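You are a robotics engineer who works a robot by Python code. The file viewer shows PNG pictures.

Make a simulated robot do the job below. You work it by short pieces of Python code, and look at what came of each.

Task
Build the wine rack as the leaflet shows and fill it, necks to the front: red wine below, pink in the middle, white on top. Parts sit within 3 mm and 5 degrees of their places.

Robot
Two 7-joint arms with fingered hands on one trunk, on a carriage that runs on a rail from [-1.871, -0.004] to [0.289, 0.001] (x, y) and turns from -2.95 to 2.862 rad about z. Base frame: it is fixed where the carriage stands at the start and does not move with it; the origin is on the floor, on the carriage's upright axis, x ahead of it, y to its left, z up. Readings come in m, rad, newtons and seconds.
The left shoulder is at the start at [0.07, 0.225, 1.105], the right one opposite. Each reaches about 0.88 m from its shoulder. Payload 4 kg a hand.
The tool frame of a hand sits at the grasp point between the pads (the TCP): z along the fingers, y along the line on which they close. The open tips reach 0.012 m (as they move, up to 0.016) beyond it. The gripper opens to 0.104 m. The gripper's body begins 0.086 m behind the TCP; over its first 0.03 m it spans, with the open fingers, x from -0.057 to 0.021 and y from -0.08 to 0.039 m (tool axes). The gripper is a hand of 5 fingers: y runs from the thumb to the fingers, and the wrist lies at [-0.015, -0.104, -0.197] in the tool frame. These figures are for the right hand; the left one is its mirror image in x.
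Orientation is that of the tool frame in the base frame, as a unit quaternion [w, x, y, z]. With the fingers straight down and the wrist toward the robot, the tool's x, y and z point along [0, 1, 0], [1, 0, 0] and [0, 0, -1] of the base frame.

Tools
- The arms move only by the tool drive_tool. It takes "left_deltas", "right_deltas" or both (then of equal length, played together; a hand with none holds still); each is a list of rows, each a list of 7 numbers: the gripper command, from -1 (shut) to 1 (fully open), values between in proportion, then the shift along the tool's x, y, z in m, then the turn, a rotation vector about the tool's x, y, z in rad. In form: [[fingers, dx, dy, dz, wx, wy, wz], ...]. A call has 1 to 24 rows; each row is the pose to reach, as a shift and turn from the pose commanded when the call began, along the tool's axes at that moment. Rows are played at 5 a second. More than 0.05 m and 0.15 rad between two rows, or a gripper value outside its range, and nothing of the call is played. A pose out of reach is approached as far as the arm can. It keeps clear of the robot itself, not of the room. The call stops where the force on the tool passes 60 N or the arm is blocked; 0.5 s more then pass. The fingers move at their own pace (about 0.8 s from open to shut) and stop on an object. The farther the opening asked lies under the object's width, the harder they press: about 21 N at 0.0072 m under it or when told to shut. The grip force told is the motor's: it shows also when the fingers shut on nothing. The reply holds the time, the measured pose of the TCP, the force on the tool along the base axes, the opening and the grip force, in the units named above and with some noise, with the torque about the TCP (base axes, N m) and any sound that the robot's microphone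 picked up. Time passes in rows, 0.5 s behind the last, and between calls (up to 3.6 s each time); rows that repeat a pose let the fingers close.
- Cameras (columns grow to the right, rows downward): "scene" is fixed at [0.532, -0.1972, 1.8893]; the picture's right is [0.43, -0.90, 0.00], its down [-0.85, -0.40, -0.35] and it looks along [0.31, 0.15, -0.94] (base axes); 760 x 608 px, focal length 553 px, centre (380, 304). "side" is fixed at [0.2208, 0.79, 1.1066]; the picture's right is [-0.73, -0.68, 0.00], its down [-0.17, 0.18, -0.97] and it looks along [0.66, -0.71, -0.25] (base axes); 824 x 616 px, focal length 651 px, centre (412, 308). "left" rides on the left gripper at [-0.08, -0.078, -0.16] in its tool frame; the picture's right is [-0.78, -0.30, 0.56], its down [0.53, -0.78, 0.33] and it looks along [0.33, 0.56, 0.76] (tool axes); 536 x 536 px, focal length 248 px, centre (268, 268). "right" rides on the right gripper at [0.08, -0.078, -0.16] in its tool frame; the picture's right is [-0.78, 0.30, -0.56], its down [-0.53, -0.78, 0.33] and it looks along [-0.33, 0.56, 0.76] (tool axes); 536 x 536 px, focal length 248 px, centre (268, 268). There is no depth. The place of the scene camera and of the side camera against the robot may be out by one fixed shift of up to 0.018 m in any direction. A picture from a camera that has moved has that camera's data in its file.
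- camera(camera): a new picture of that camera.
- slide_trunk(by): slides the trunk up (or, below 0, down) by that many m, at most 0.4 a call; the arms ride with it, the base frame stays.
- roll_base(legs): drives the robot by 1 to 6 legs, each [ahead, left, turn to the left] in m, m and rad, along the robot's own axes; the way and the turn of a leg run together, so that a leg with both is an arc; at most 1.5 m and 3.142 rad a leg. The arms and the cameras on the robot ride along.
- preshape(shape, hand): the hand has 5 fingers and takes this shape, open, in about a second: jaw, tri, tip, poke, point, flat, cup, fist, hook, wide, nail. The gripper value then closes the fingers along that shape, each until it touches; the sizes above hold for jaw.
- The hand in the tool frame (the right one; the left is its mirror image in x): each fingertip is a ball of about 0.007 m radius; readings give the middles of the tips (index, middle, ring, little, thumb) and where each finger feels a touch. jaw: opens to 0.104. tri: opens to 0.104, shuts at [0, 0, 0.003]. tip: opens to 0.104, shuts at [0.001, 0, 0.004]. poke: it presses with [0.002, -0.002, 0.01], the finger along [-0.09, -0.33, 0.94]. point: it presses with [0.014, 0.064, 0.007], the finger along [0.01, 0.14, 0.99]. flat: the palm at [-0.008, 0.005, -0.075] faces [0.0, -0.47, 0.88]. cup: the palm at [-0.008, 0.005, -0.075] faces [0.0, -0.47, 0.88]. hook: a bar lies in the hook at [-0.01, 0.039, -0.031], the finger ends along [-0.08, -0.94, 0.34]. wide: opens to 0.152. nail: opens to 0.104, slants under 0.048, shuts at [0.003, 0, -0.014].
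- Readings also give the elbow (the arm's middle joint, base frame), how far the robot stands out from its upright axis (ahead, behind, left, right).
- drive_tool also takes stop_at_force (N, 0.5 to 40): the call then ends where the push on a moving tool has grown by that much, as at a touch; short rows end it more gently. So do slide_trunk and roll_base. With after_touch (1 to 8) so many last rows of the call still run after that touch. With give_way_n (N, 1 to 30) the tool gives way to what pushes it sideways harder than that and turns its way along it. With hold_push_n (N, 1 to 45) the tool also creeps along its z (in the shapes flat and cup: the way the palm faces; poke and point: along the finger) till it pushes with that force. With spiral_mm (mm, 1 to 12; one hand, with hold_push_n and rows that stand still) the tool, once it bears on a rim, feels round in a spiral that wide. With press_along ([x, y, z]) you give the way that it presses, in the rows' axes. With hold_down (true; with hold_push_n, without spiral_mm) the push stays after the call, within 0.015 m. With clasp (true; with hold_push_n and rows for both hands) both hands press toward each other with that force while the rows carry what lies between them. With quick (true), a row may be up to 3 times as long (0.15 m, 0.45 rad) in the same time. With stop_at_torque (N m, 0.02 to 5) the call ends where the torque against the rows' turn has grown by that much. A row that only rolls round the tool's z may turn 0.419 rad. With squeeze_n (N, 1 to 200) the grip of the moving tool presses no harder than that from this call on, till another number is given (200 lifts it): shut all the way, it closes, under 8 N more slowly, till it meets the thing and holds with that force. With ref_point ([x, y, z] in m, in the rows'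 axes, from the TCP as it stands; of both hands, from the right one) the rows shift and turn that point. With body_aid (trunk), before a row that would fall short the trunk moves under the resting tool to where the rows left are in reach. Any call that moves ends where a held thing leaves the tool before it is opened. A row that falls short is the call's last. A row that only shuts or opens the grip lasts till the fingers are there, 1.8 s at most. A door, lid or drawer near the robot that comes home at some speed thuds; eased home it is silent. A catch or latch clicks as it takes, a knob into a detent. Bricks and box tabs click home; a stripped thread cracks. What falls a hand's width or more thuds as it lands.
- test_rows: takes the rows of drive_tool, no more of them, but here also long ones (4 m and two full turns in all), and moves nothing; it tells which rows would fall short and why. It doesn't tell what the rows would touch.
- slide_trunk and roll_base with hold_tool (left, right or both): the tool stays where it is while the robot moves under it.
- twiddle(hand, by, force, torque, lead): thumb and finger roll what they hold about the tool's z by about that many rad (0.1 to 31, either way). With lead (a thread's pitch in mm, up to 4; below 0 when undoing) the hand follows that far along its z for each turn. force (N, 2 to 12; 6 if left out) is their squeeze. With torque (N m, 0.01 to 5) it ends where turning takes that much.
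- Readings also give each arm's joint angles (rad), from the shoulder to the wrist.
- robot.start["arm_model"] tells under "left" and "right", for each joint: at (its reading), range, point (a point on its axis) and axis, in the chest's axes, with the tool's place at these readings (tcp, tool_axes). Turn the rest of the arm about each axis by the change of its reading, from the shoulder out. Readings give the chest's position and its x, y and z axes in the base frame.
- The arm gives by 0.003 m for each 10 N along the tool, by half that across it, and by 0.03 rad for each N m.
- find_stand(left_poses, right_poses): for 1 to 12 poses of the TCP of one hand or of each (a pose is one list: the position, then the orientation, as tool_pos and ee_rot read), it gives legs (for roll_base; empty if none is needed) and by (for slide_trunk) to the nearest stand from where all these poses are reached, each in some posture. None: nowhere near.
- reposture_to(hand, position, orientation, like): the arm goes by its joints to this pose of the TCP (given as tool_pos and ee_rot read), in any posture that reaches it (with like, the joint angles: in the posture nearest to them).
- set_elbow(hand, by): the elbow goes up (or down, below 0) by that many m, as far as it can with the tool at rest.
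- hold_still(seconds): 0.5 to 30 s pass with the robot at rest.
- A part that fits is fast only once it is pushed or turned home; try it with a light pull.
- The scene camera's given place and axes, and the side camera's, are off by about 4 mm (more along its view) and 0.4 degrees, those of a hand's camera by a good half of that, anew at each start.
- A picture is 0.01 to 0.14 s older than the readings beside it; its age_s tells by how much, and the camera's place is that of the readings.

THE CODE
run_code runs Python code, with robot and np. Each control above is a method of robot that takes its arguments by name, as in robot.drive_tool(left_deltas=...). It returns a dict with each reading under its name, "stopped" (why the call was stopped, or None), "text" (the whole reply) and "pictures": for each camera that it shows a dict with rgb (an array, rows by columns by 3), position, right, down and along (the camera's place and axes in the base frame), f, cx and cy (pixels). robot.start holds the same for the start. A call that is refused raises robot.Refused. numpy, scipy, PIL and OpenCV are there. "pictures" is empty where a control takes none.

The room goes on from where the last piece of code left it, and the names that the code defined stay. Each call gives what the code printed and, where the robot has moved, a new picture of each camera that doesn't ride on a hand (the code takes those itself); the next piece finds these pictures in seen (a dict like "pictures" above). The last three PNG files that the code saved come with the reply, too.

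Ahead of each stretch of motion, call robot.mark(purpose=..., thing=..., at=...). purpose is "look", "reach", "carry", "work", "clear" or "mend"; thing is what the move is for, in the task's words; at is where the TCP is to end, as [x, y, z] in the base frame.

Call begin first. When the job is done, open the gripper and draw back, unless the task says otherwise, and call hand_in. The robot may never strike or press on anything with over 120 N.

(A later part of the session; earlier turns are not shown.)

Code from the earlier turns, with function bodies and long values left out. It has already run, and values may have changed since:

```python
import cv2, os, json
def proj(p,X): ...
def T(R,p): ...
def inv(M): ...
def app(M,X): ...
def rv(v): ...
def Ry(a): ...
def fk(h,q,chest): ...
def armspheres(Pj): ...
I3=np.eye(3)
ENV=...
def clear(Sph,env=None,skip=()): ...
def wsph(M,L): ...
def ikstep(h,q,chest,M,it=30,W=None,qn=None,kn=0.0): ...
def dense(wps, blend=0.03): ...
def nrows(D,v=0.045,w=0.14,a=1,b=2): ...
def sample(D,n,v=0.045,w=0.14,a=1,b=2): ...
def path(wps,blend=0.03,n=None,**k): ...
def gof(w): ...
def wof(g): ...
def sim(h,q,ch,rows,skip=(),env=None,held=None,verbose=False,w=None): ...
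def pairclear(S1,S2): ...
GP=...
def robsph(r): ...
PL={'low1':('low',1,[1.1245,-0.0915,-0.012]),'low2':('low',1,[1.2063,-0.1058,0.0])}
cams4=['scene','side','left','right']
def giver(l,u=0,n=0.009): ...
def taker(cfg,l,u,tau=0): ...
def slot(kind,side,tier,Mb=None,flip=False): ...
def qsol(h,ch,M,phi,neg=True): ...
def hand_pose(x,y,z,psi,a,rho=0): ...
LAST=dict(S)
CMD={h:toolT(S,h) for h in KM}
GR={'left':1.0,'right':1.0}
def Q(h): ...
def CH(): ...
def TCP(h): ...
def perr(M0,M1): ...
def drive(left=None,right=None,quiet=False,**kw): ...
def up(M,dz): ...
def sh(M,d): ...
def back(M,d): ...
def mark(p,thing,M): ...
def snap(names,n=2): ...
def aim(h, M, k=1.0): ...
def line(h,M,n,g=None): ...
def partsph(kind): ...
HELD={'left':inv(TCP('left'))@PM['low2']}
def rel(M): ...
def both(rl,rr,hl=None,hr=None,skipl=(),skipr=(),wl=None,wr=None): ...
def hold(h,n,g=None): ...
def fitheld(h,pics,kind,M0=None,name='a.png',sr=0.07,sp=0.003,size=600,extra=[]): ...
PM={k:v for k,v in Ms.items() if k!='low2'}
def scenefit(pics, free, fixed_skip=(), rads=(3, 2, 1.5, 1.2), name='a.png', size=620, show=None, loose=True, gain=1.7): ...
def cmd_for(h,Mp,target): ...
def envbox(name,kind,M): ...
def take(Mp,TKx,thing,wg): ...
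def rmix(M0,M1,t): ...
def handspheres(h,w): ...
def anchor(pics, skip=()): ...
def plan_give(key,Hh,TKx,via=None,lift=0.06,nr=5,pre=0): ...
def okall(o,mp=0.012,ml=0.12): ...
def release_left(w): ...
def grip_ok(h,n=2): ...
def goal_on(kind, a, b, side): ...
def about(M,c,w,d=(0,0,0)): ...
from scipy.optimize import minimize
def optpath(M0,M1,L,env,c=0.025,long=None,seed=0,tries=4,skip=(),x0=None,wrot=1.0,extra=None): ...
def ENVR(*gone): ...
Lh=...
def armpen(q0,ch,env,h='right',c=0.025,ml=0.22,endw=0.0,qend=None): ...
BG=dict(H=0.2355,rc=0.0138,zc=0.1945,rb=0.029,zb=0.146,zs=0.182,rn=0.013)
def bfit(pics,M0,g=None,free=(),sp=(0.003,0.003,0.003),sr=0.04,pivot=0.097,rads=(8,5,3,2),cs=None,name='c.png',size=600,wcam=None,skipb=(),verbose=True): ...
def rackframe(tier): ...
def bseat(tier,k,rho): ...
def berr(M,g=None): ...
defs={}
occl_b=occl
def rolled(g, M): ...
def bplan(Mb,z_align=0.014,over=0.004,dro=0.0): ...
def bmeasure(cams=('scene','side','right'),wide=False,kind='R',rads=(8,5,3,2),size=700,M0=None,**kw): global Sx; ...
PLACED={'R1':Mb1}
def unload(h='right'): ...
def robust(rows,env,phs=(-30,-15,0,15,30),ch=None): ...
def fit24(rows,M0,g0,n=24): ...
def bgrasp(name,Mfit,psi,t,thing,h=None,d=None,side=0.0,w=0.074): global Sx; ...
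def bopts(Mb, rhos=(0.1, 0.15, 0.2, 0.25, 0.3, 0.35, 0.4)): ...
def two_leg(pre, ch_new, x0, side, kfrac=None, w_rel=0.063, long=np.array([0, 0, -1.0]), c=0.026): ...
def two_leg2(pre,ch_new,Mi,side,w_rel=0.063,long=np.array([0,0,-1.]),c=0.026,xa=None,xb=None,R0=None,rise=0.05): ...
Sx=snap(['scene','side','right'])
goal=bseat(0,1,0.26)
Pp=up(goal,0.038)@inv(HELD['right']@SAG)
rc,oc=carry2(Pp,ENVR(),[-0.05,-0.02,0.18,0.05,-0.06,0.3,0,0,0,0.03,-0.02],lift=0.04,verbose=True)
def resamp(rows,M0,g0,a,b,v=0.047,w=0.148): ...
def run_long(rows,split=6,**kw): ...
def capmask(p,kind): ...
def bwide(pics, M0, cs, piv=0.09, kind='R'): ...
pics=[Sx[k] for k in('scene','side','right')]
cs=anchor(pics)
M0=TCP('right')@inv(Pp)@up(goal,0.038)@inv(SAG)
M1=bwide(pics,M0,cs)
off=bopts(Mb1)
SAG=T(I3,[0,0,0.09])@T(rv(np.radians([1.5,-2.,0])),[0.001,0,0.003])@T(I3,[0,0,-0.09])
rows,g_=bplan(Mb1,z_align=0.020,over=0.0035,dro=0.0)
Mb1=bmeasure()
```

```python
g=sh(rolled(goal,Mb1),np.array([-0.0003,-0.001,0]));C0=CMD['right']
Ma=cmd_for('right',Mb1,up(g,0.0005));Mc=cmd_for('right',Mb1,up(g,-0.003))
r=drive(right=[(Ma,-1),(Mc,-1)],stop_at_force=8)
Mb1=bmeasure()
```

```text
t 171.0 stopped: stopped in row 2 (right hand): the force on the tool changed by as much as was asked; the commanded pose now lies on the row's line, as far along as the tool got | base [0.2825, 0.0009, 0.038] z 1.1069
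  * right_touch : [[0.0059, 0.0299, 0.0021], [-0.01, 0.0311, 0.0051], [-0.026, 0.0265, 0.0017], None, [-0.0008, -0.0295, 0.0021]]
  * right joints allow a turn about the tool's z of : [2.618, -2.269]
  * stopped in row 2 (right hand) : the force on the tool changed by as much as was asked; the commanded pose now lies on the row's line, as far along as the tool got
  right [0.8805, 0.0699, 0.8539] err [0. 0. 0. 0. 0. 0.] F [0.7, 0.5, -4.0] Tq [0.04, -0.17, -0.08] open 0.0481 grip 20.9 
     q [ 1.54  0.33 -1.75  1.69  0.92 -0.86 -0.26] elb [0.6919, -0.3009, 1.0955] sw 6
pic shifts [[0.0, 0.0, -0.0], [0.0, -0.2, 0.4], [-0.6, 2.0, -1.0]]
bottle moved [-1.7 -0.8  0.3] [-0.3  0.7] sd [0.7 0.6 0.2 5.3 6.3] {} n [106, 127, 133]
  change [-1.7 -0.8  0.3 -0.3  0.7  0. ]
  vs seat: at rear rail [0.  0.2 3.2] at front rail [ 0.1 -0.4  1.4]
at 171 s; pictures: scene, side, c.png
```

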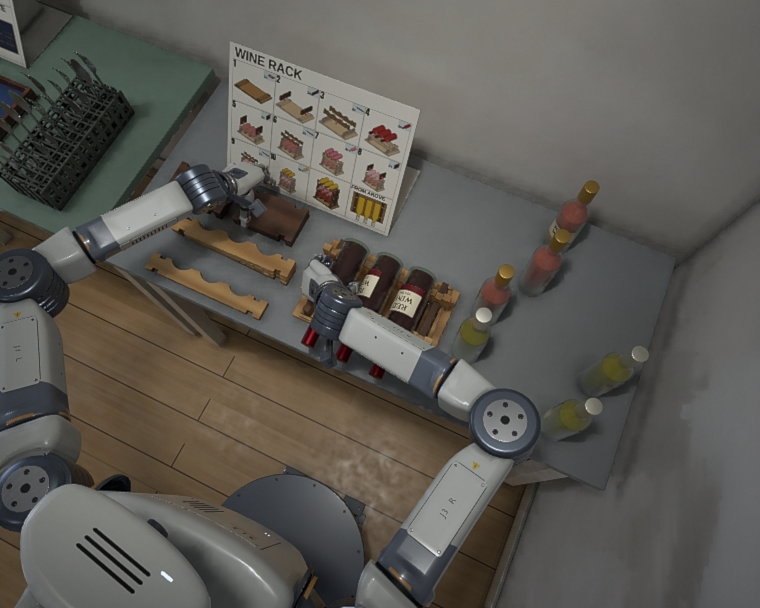

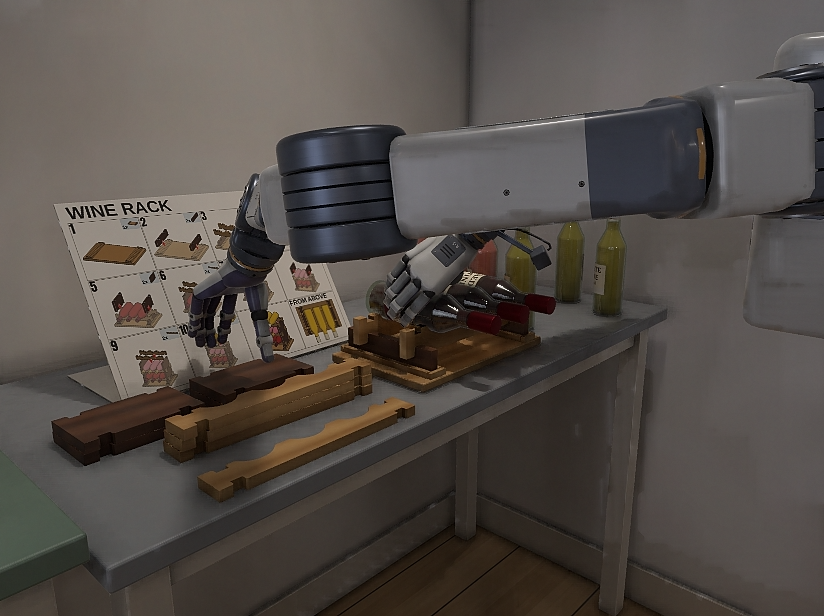

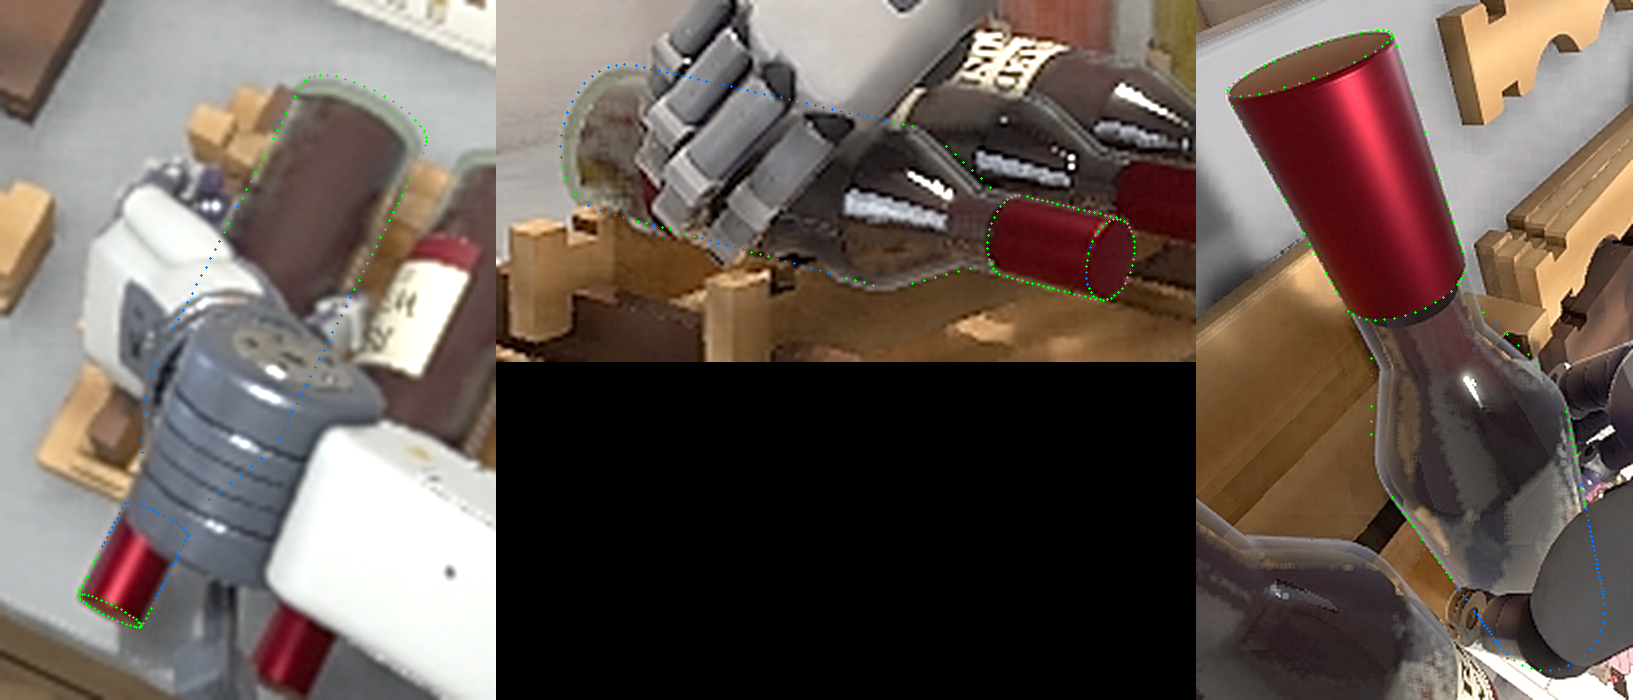

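```python
Ms_=sh(bseat(0,1,0),np.array([0,-0.0007,0.0008]));PLACED['R3']=Ms_;ENV['R3']=('bottle',Ms_,None)
Sl=snap(['scene','side','left'])
(Mn,),cs=scenefit(list(Sl.values()),[('tall',PM['tB_2'],0.002,0.02)],fixed_skip=('tB_2',),rads=(4,3,2,1.5,1.2),name='c.png')
print(rel(inv(PM['tB_2'])@Mn),rel(inv(Mn)@TCP('left')),LAST['left_fingertips'])
PM['tB_2']=Mn;envbox('tB_2','tall',Mn)
HT=hand_pose(0.84,0.17,0.995,0,1.5,0);TKT=taker(1,0.02,0.03,0);GVT=giver(-0.022,0.0005,0.0045)
Gt=Mn@GVT;Tw=back(HT@TKT,0.05)
print('hand gap',pairclear(wsph(HT@TKT,handspheres('right',0.044)),wsph(HT@GVT,handspheres('left',0.09))),pairclear(wsph(HT@TKT,handspheres('right',0.01)),wsph(HT@GVT,handspheres('left',0.104))))
for side in(-1,1):
    g=goal_on('tall','r0F','r0B',side);print(side,g[:3,3],rel(inv(slot('tall',side,0))@g))
    for yaw in(0,0.1,0.17):
        M=g@T(Ry(yaw)[:3,:3],[0.02,0,0])@T(I3,[-0.02,0,0])@TKT;q=qsol('right',CH(),M,8);print('   ',yaw,[('%.3f %s s%d'%clear(wsph(M,handspheres('right',w)))) for w in(0.01,0.03)],None if q is None else (np.round(q,2),clear(armspheres(fk('right',q,CH())[1]))))
```

```text
fit: [(503, 0.18), (1074, 0.22), (550, 0.24)]
  obj 0 tall moved [-1.7 -0.6  0.5 -1.6  1.  -6.1] sd [0.1 0.1 0.2 3.7 4.3 2.4]
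  pic shifts [[0.1, 0.1, -0.2, -0.0, 0.0, 0.1], [0.1, -0.2, 0.3, 0.0, 0.3, -0.0], [-0.6, 1.4, 0.8, -5.6, 2.1, 1.0]]
[ 0.6 -1.7  0.5 -0.1 -0.1 -0.4] [ -19.    -2.    53.2    0.6 -179.5    0. ] [[-0.0067, 0.0587, 0.0031], [0.0107, 0.059, 0.0042], [0.0273, 0.0599, 0.0004], [0.042, 0.0537, -0.0184], [-0.0003, -0.0598, 0.0026]]
hand gap 0.015222532811189024 0.015855281497043877
-1 [ 0.8934 -0.1225  0.8684] [-0.6  1.  -0.4  0.   0.1  0. ]
    0 ['0.014 R1 s10', '0.009 R1 s10'] (array([ 1.64,  0.61, -1.74,  1.19,  2.25, -1.14, -1.13]), (0.06345993572718939, 'W1', 9))
    0.1 ['0.014 R1 s10', '0.008 R1 s10'] (array([ 1.64,  0.58, -1.74,  1.13,  2.29, -1.22, -1.24]), (0.0621706373059905, 'W1', 9))
    0.17 ['0.013 R1 s10', '0.008 R1 s10'] (array([ 1.63,  0.55, -1.73,  1.09,  2.3 , -1.27, -1.32]), (0.061499898842618514, 'W1', 9))
1 [0.8926 0.1175 0.8682] [-0.5  0.9 -0.4  0.   0.1  0. ]
    0 ['0.017 R3 s40', '0.011 R3 s40'] (array([ 1.61,  0.06, -1.71,  0.88,  2.18, -1.04, -0.89]), (0.1110996197347877, 'W1', 6))
    0.1 ['0.017 R3 s40', '0.011 R3 s40'] (array([ 1.61,  0.02, -1.71,  0.79,  2.24, -1.12, -1.03]), (0.11304186323807107, 'W1', 6))
    0.17 ['0.017 R3 s40', '0.011 R3 s40'] (array([ 1.6 , -0.01, -1.71,  0.72,  2.27, -1.18, -1.13]), (0.11554994836550585, 'W1', 6))
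at 171 s; pictures: c.png
```

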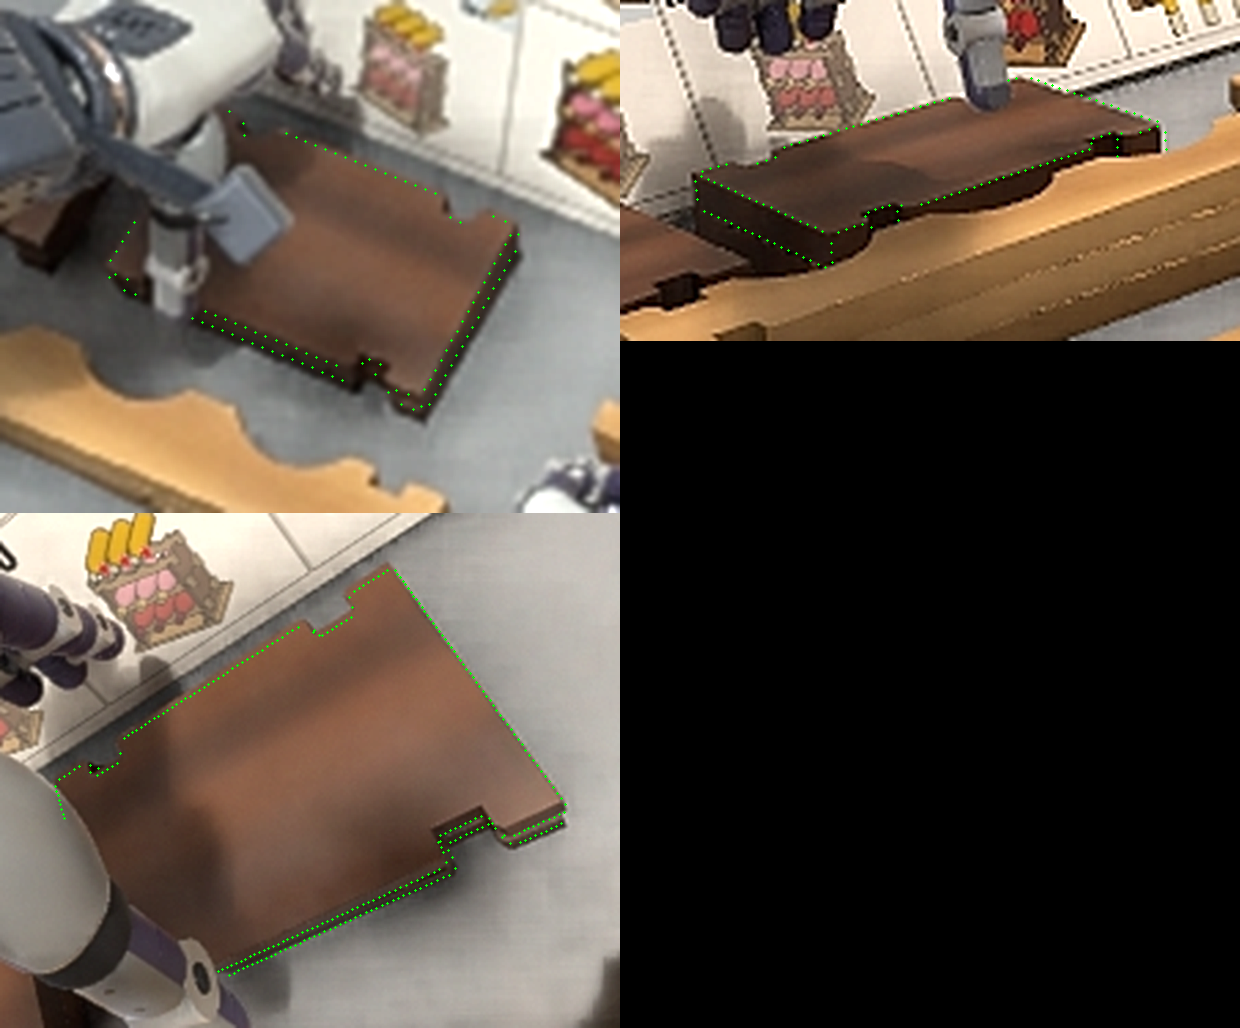

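```python
def release_to(Mn_,side,w_rel=0.063,w_next=0.044,rise=0.05,x0=None,c=0.028,long=None):
    R0=TCP('right');R1=R0@T(I3,[0,side,0]);d=-R0[:3,2]*0.5+np.array([0,0,0.6]);d/=np.linalg.norm(d);R2=sh(R1,d*rise);env=ENVR();g=gof(w_rel);ge=gof(w_next)
    q2,_=ikstep('right',Q('right'),CH(),R2)
    A_=optpath(R2,Mn_,Lh,env,c=c,long=long,tries=1,x0=x0 or [0,0,0.03,0,0,0.03,0,0,0,0,0],extra=armpen(q2,CH(),env))
    return [(R1,g)]*2,path([(R1,g)]+[(M,g+(ge-g)*np.clip((i-2)/8,0,1)) for i,M in enumerate(A_)],blend=0.025,a=2,b=2,w=0.148)
ra,rb=release_to(Tw,off+0.002)
Gc=aim('left',sh(Gt,np.array([0.0005,0,0])),0.7)
rl=hold('left',2)+line('left',Gc,5)+[(Gc,-1.0)]*6
o=both(rl,ra+rb,skipl=('tB_2','tB_1','table'),skipr=('R3',),wl=0.102);print(okall(o),len(ra+rb))
```

```text
opt cost 0.794 minclear 0.018 [ 0.003 -0.     0.005 -0.001 -0.001 -0.004 -0.005 -0.    -0.003  0.004  0.005]
left n 18 err 0.0000 lim 0.98 | hand 0.009 leaflet s10 r6 | arm 0.151 r2_3 s9 r6 | q [ 1.35  0.77 -1.58  1.25  1.09 -0.8   0.65] elb [0.59 0.46 1.05]
right n 18 err 0.0000 lim 0.28 | hand 0.002 R2 s40 r0 | arm 0.114 W3 s4 r0 | q [ 1.79 -0.08 -1.31  1.25  1.13 -1.73  1.28] elb [ 0.69 -0.16  1.18]
pair [0.107, 0.107, 0.099, 0.087, 0.071, 0.065, 0.061, 0.061, 0.065, 0.071, 0.075, 0.079, 0.084, 0.09, 0.096, 0.104, 0.109, 0.112]
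test: ['every row is in reach']
True 18
at 171 s; pictures: scene, side
```

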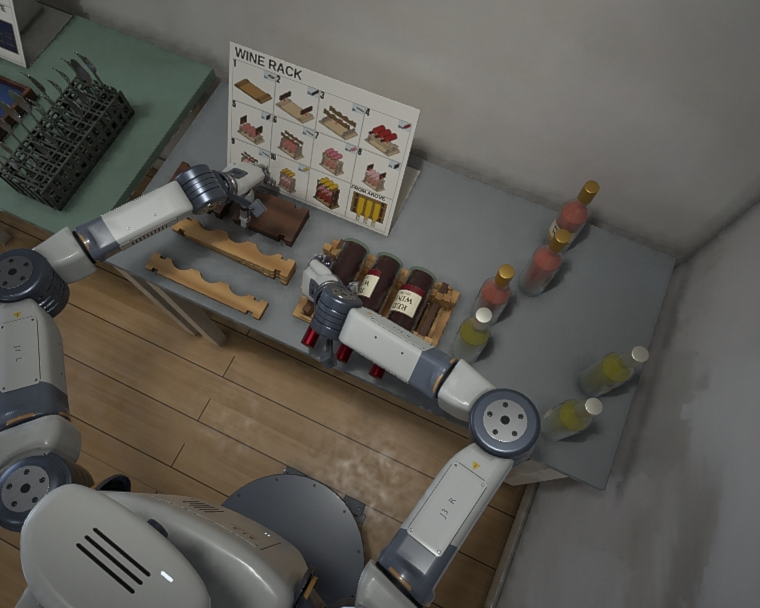

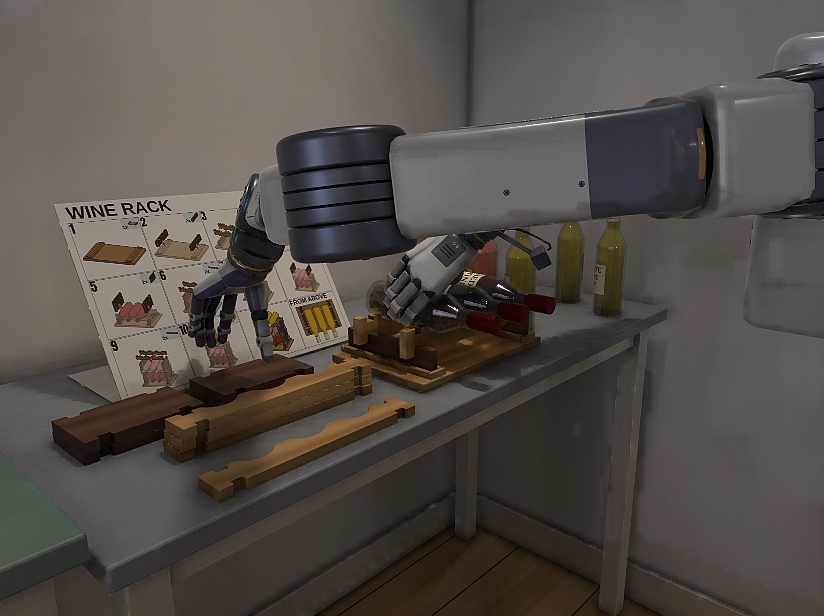

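```python
mark('reach','first tall board',Gt)
r=drive(left=hold('left',1)+rl,right=[ra[0]]+ra+rb);HELD.pop('right',None);print(grip_ok('left'),np.round(perr(Gt,TCP('left')),1))
Sx=snap(['scene','side','right'])
for k,n in((-1,'R1'),(0,'R2'),(1,'R3')):
    M1,_=bfit(list(Sx.values()),PLACED[n],skipb=(n,),rads=(6,4,2),name='c.png' if k==1 else None,verbose=False);berr(M1,bseat(0,k,0));PLACED[n]=M1;ENV[n]=('bottle',M1,None)
```

```text
t 176.0 stopped: None | base [0.2826, 0.0009, 0.038] z 1.109
  * left_touch : [[-0.0058, 0.047, -0.0004], [0.0107, 0.0465, 0.0044], None, None, [0.0001, -0.0429, -0.0043]]
  * left joints allow a turn about the tool's z of : [1.222, -1.745]
  * right joints allow a turn about the tool's z of : [0.698, -2.094]
  left [0.9813, 0.3286, 0.7834] err [-1.4  1.4  0.2  5.6 -3.8 11.6] F [0.1, 0.1, -0.1] Tq [0.0, 0.04, -0.01] open 0.0904 grip 20.9 
     q [ 1.34  0.78 -1.57  1.26  1.06 -0.82  0.68] elb [0.5863, 0.4635, 1.0461] sw 2
  right [0.848, 0.15, 1.0744] err [ 2.3 -0.  -0.4 -5.5  5.6  4.4] F [-0.4, -0.5, 0.2] Tq [-0.03, 0.01, 0.01] open 0.0444 grip 0.1 
     q [ 1.92 -0.06 -1.5   1.23  1.33 -1.59  1.31] elb [0.6807, -0.1659, 1.2265] sw 9
True [ 0.5  0.9 -0.3  1.7 -3.8  7.6]
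  vs seat: at rear rail [-1.6 -1.3  0.7] at front rail [-1.6 -0.3  0.4]
  vs seat: at rear rail [-0.8 -0.2  1.3] at front rail [-0.8  0.4  1.3]
  vs seat: at rear rail [-0.8  1.6  1.5] at front rail [-0.8  1.   1.1]
at 176 s; pictures: scene, side, c.png
```

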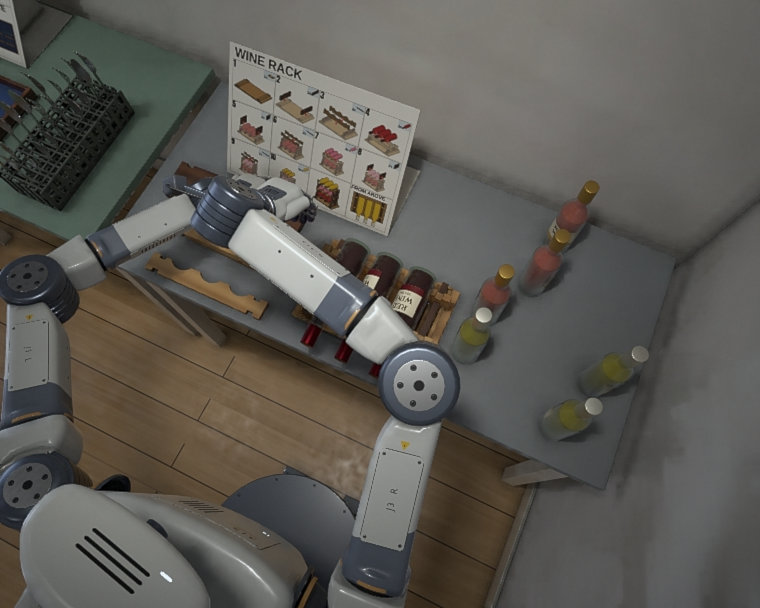

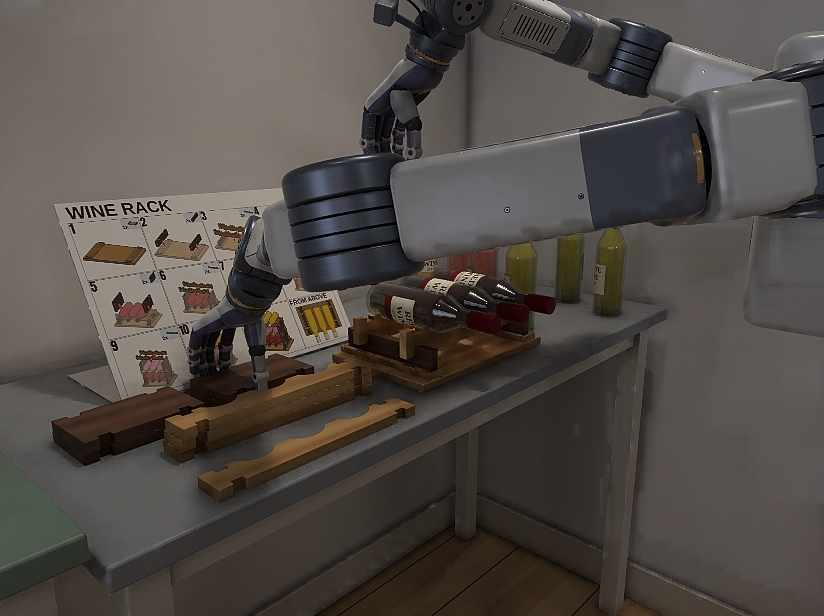

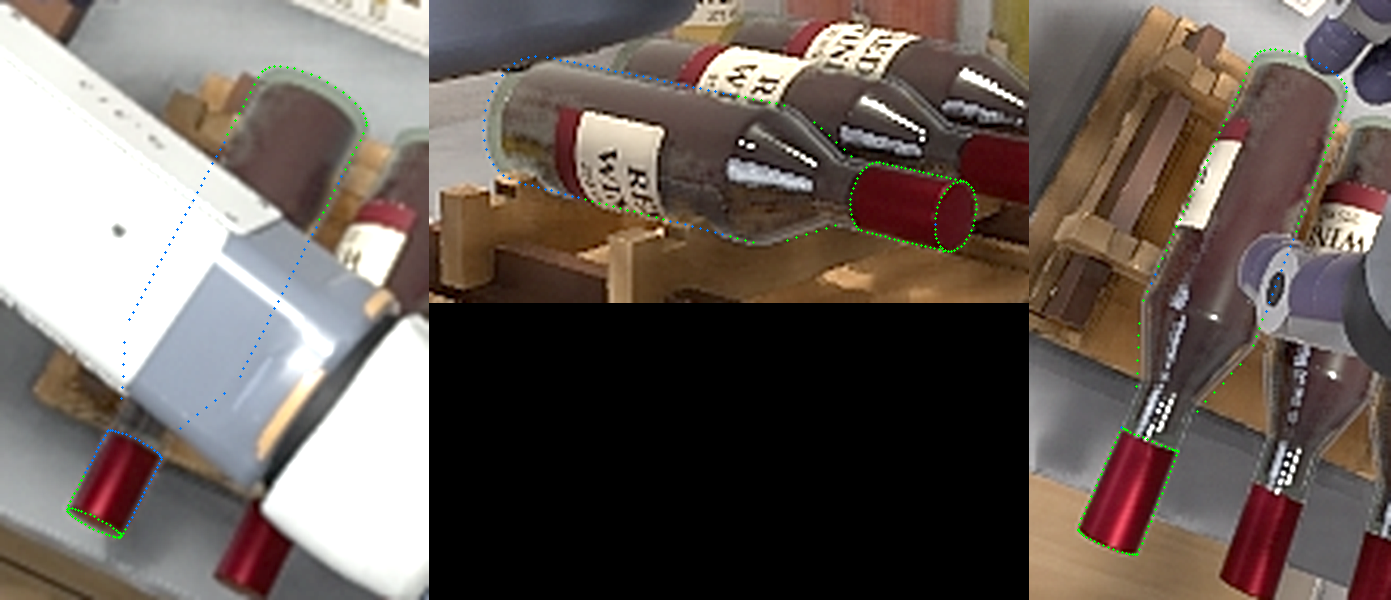

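```python
GP['pitchB']=0.0749;RB=0.031
exec(defs['bseat'][-1][1].replace("k*GP['pitch']","k*GP['pitchB']")) if "rackframe" in defs['bseat'][-1][1] else print('old')
def give(key,Hh,TKx,via,thing,wl,skip=(),lift=0.06,go=True,sr=0.06):
    kind=PL[key][0];rl,rr,Gm=plan_give(key,Hh,TKx,via=via,lift=lift)
    o=both(rl,hold('right',1),hl=kind,wl=wl,skipl=tuple(skip)+('table',))
    hs=[pairclear(wsph(M@HELD['left'],partsph(kind)),wsph(TCP('right'),handspheres('right',0.044))) for M,g in rl];print(np.round(hs,3))
    ce=[clear(a[1],None,tuple(skip)+('table',))[0] for a in o[0]];print('env',np.round(ce,3))
    if not go: return rl
    assert okall(o) and min(hs)>0.010 and min(ce[2:])>0.012
    mark('carry',thing,Gm);r=drive(left=rl)
    global Sx
    Sx=snap(cams4);return fitheld('left',list(Sx.values()),kind,name='c.png',sr=sr)
rl=give('tB_2',HT,TKT,[0.89,0.31,0.92,0.45],'first tall board',0.09,skip=('tB_1',),go=False)
```

```text
left n 15 err 0.0000 lim 0.30 | hand 0.020 leaflet s10 r0 | arm 0.159 table s9 r14 | q [ 0.85  0.93 -1.45  2.15 -1.26 -1.35  1.9 ] elb [0.5  0.5  0.97]
right n 15 err 0.0000 lim 0.35 | hand 0.186 R3 s20 r0 | arm 0.222 W1 s4 r0 | q [ 1.92 -0.05 -1.5   1.26  1.32 -1.6   1.33] elb [ 0.68 -0.17  1.23]
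pair [0.104, 0.089, 0.07, 0.069, 0.071, 0.08, 0.098, 0.115, 0.104, 0.081, 0.062, 0.047, 0.037, 0.033, 0.028]
test: ['every row is in reach']
[0.282 0.262 0.234 0.216 0.2   0.178 0.152 0.127 0.103 0.08  0.061 0.047 0.037 0.034 0.032]
env [0.02  0.029 0.041 0.046 0.054 0.062 0.071 0.08  0.075 0.073 0.072 0.066 0.065 0.067 0.069]
at 176 s; pictures: scene, side
```

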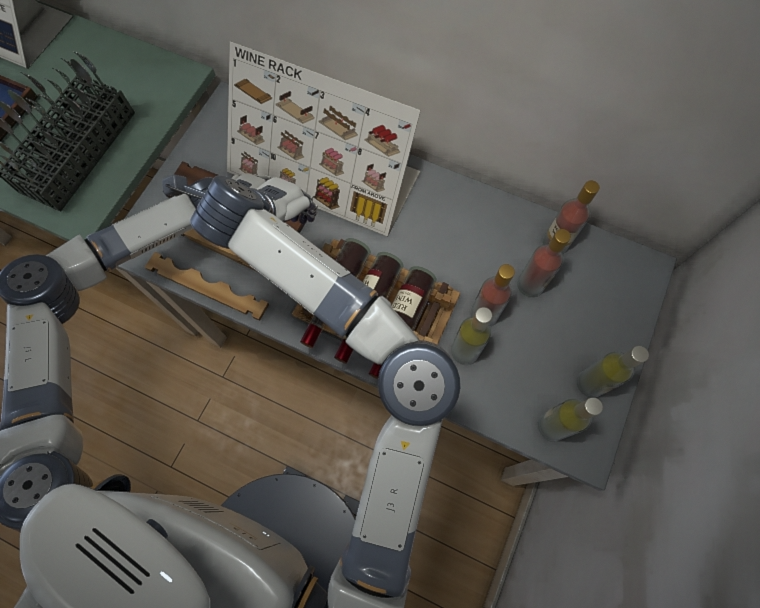

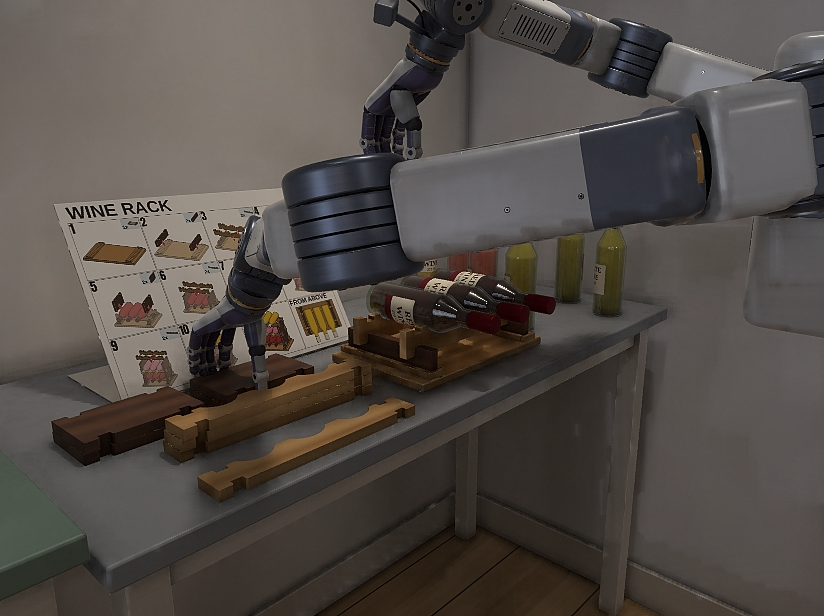

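```python
mark('carry','first tall board',rl[-1][0]);r=drive(left=rl)
Sx=snap(cams4);Mp=fitheld('left',list(Sx.values()),'tall',name='c.png',sr=0.06)
```

```text
t 179.4 stopped: None | base [0.2825, 0.0009, 0.038] z 1.1087
  * left_touch : [[-0.0053, 0.0444, -0.0001], [0.0108, 0.045, 0.0046], None, None, [0.0003, -0.0447, -0.0034]]
  * left joints allow a turn about the tool's z of : [4.712, -2.967]
  left [0.8324, 0.191, 0.9967] err [-3.5 -1.9 -0.1  5.4  0.   7.6] F [0.1, -0.8, -1.9] Tq [0.03, 0.0, -0.02] open 0.0921 grip 20.9 
     q [ 0.86  0.93 -1.47  2.15 -1.25 -1.36  1.89] elb [0.5043, 0.497, 0.9657] sw -7
multi [  0.2   1.6   0.2 -10.9  -7.    4.8] [0.82 0.79 0.79 0.79 0.78 0.73 0.71 0.6  0.49]
fit: [(0, None), (65, 0.15), (206, 0.11), (71, 0.09)]
  moved [ 1.8 -0.2  0.3 11.  -1.7  4.5] sd [0.7 0.7 0.7 2.7 3.8 3.1]
  change in part frame [-1.3  1.  -2.1  0.5  0.5  0. ]
at 179 s; pictures: scene, side, c.png
```

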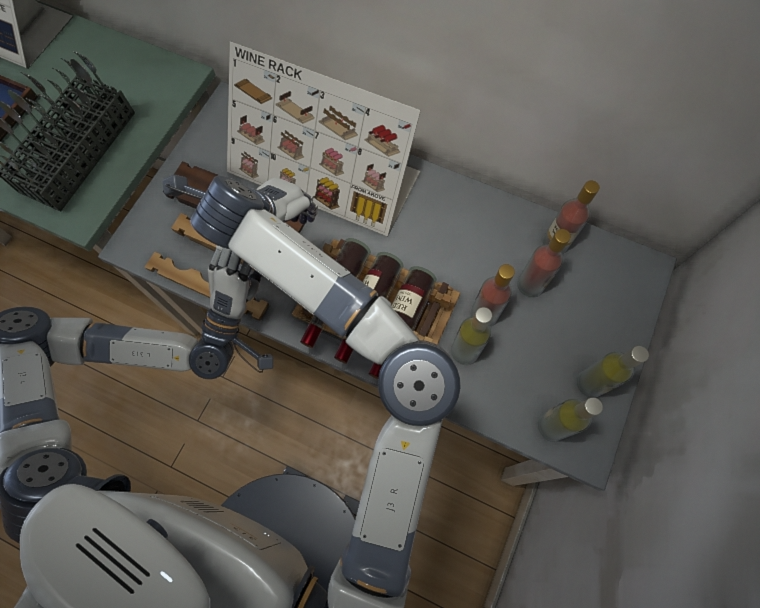

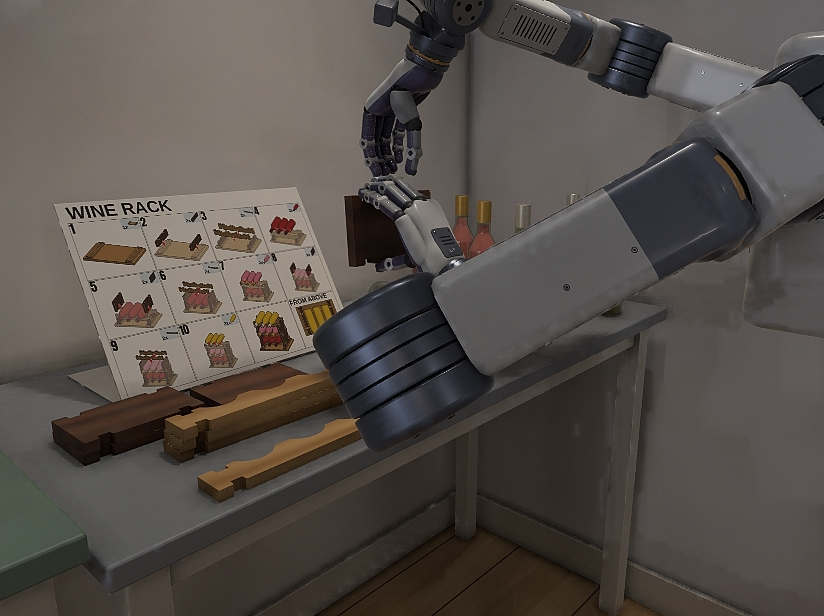

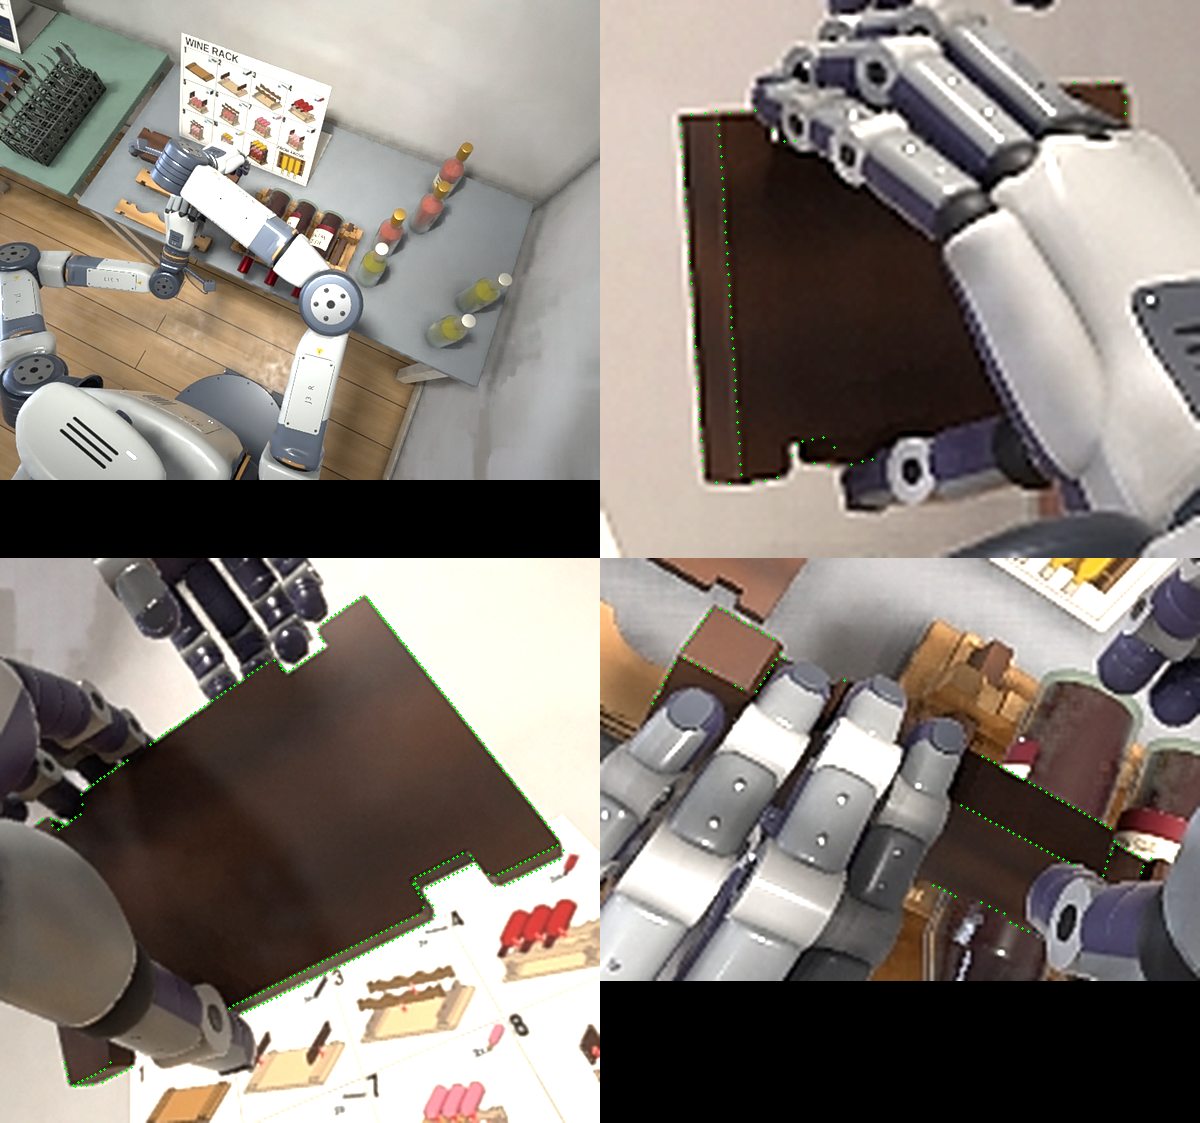

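```python
TKT=taker(1,0.019,0.028,0)
def handover(Mp,TKx,kind,thing,wg,wrel):
    global Sx
    r=take(Mp,TKx,thing,wg)
    if not grip_ok('right'): print('NO GRIP');return None
    release_left(wrel);snap(['left'])
    Sx=snap(cams4);M0=TCP('right')@HELD['right'];c=TCP('right')[:3,3];M0=about(M0,c,(0,0,-0.11))
    M=fitheld('right',list(Sx.values()),kind,M0=M0,name='c.png',sr=(0.04,0.04,0.07));print('in hand',rel(inv(TKx)@inv(HELD['right'])));return M
Mp=handover(Mp,TKT,'tall','first tall board',0.092,0.104)
```

```text
hand gap 0.014 corr [  4.1  -0.1   0.5 -12.4  12.7 -12.3]
t 182.9 stopped: None | base [0.2826, 0.0009, 0.038] z 1.1087
  * left_mean force : [1.79, 1.02, -0.95]
  * left_touch : [[-0.0062, 0.0459, -0.0009], [0.0112, 0.0453, 0.0055], None, None, [0.0, -0.0461, -0.003]]
  * right_mean force : [-1.39, -1.07, 0.02]
  * right_touch : [[0.0076, 0.005, 0.0041], [-0.0092, 0.0038, 0.003], [-0.0272, 0.0041, 0.001], [-0.0422, 0.0025, -0.012], [0.001, -0.0093, 0.003]]
  * right joints allow a turn about the tool's z of : [0.873, -2.269]
  right [0.8417, 0.1507, 1.0221] err [ 2.5  0.4 -2.  -5.4 12.8  6. ] F [-2.1, -1.7, 0.2] Tq [0.03, 0.01, 0.09] open 0.0067 grip 20.8 
     q [ 1.83 -0.03 -1.54  1.35  1.26 -1.54  1.4 ] elb [0.6874, -0.1807, 1.1938] sw 8
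  left 0.0922 21.1 [2.3, 1.0, -1.4]
released: left 0.1033 right 0.0056 21.1 [[0.0061, 0.0056, 0.004], [-0.0106, 0.0049, 0.0034], [-0.0272, 0.0027, -0.0001], None, [0.001, -0.0078, 0.003]]
multi [ -1.2   0.9  -0.5 -36.8  39.9   3.2] [0.73 0.65 0.63 0.58 0.57 0.56 0.51 0.41 0.38]
fit: [(0, None), (78, 0.12), (203, 0.15), (63, 0.18)]
  moved [ 1.5 -0.3 -0.3  3.7 -8.6 -2.8] sd [0.7 0.7 0.7 2.6 3.9 3.2]
  change in part frame [ 0.5 -1.5  0.7 -1.6 -0.1  2.1]
in hand [-0.2  0.9  0.5 -1.1  1.5 -6.6]
at 186 s; pictures: scene, side, c.png
```

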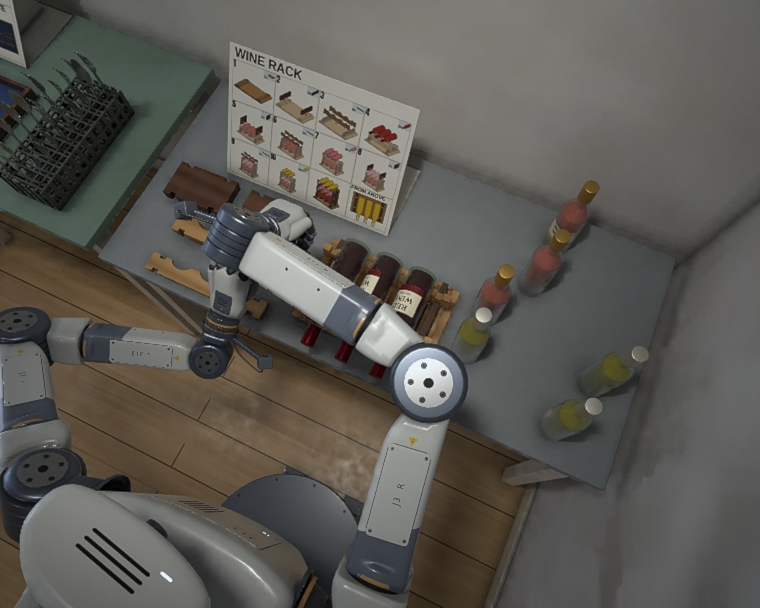

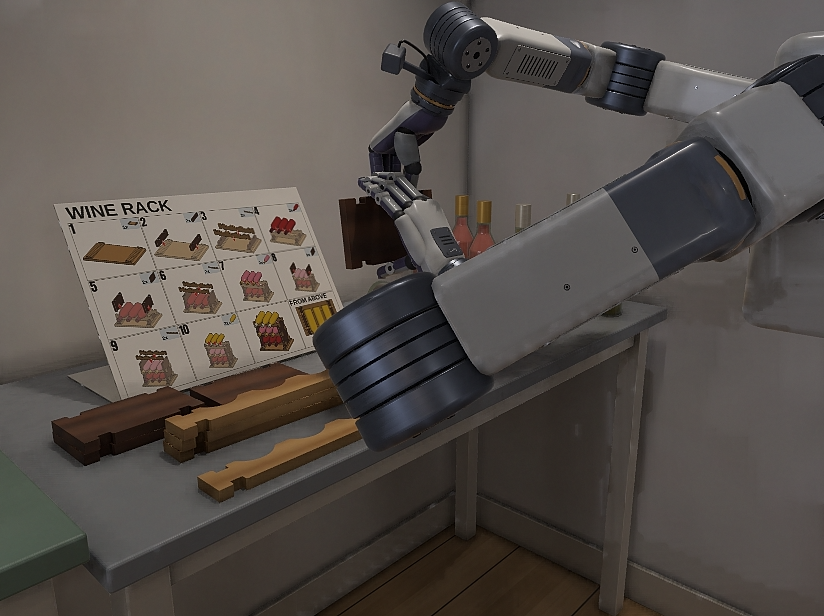

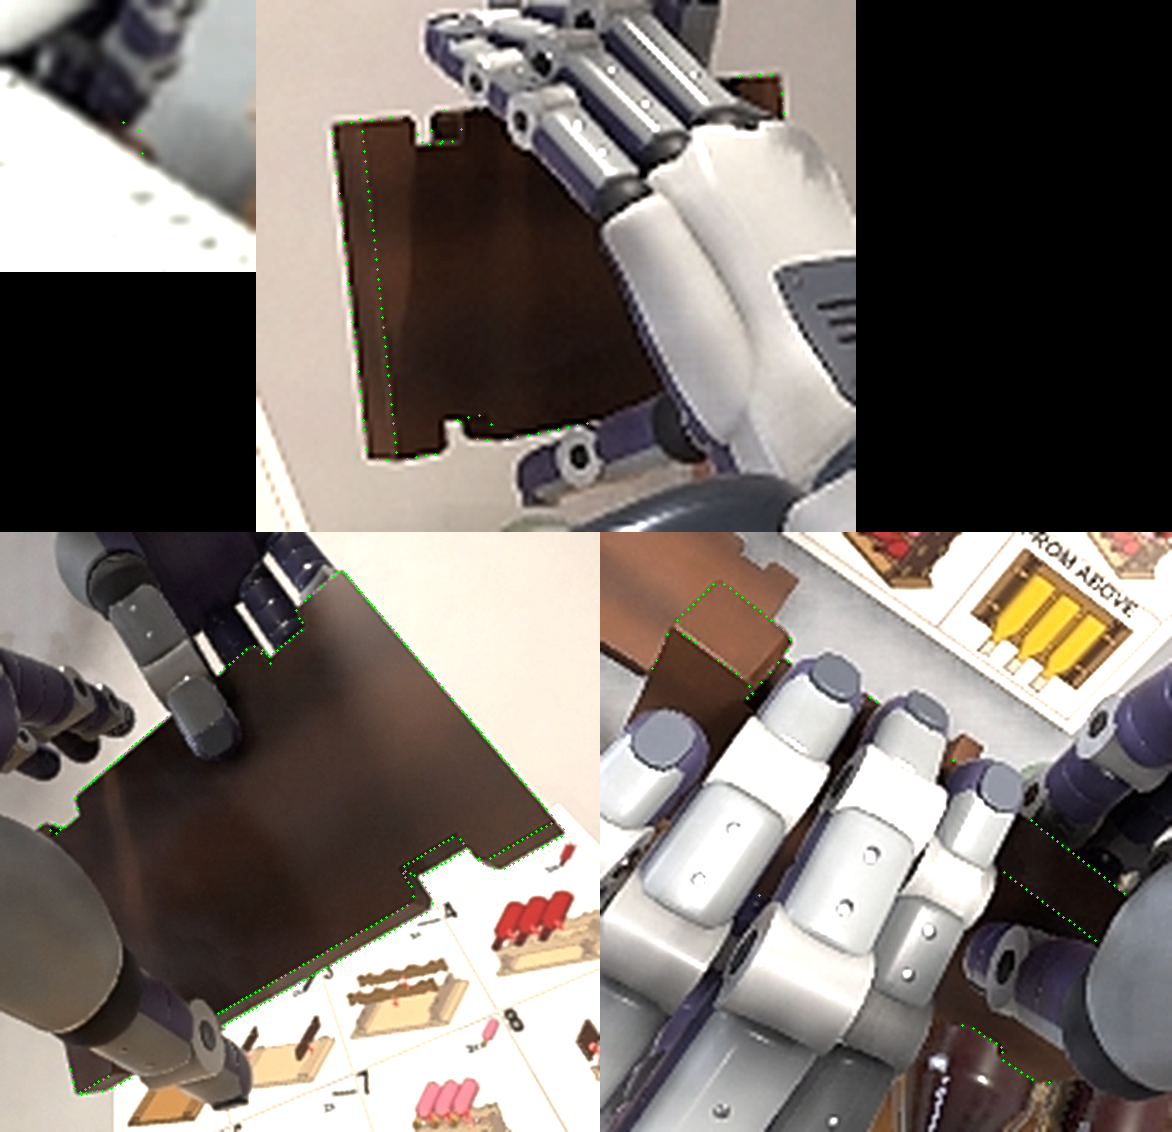

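```python
def plan_place(kind,Pp,Lnext,gl,w_open,lmid,rup=0.045,fw=0.05,bk=0.025,c=0.028,x0=None,long=None,skipl=(),ldelay=0,R_first=None):
    L0=CMD['left'];g=gof(w_open);Lb=back(L0,bk);lm=T(rmix(L0,Lnext,0.5),lmid)
    rl=path([(L0,g),(Lb,g)],n=2,a=0,b=0)+[(Lb,g)]*ldelay+path([(Lb,g),(lm,gl),(up(Lnext,0.03),gl),(Lnext,gl)],blend=0.05,a=3)
    R0=CMD['right'];R1=sh(R0,L0[:3,2]*fw*0.6+np.array([0,-0.02,0])) if R_first is None else R_first;env=ENVR();q1,_=ikstep('right',Q('right'),CH(),R1)
    ps=partsph(kind);Lb_=np.r_[handspheres('right',0.01)[[0,5,9,15,25,30,35,39,40,44,48,50,54,58,61,62,63,64,67,68]],wsph(HELD['right'],ps[::2 if kind=='tall' else 3])]
    mid=optpath(R1,up(Pp,rup),Lb_,env,c=c,long=long,tries=1,x0=x0 or [0,0,0.02,0,0,0.04,0,0,0,0,0],extra=armpen(q1,CH(),env))
    rr=path([(R0,-1)]+[(M,-1) for M in mid]+[(Pp,-1)],blend=0.03,a=2,b=3,v=0.036)
    o=both(rl,rr,hr=kind,skipl=skipl);n=len(o[0]);rl2=rl+[rl[-1]]*(n-len(rl));rr2=rr+[rr[-1]]*(n-len(rr))
    hs=[pairclear(wsph(b[0]@HELD['right'],partsph(kind)),wsph(a[0],handspheres('left',wof(a[1])))) for a,b in zip(rl2,rr2)]
    print('part-left',np.round(hs,3));print('env r',[int(clear(a[1])[0]*1000) for a in o[1]]);print('env l',[int(clear(a[1])[0]*1000) for a in o[0]],okall(o),n)
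    return rl,rr,o
goal=goal_on('tall','r0F','r0B',-1);Pp=up(goal,0.03)@inv(HELD['right'])
Gt=PM['tA_2']@GVT;Ln=up(Gt,0.05)
rl,rr,o=plan_place('tall',Pp,Ln,1.0,0.104,[0.86,0.36,0.94])
```

```text
opt cost 0.839 minclear 0.028 [ 0.03   0.022  0.016  0.005  0.002  0.029  0.    -0.003 -0.024  0.032  0.   ]
left n 17 err 0.0000 lim 0.23 | hand 0.037 r2_3 s40 r15 | arm 0.149 green s9 r15 | q [ 1.44  0.93 -1.59  0.96  1.55 -0.77  0.04] elb [0.55 0.5  1.08]
right n 17 err 0.0000 lim 0.39 | hand 0.009 R1 s87 r16 | arm 0.071 W1 s9 r16 | q [ 1.41  0.55 -1.2   1.1   1.93 -1.49 -1.11] elb [ 0.66 -0.37  1.07]
pair [0.016, 0.042, 0.043, 0.037, 0.06, 0.11, 0.164, 0.209, 0.238, 0.272, 0.315, 0.367, 0.407, 0.444, 0.455, 0.453, 0.453]
test: ['every row is in reach']
part-left [0.016 0.043 0.043 0.037 0.06  0.11  0.164 0.209 0.238 0.272 0.315 0.367 0.425 0.486 0.511 0.515 0.516]
env r [69, 66, 65, 64, 62, 61, 59, 56, 53, 47, 39, 34, 29, 27, 17, 10, 8]
env l [79, 89, 93, 102, 117, 117, 110, 103, 95, 85, 76, 69, 63, 56, 45, 37, 37] True 17
at 186 s; pictures: scene, side
```

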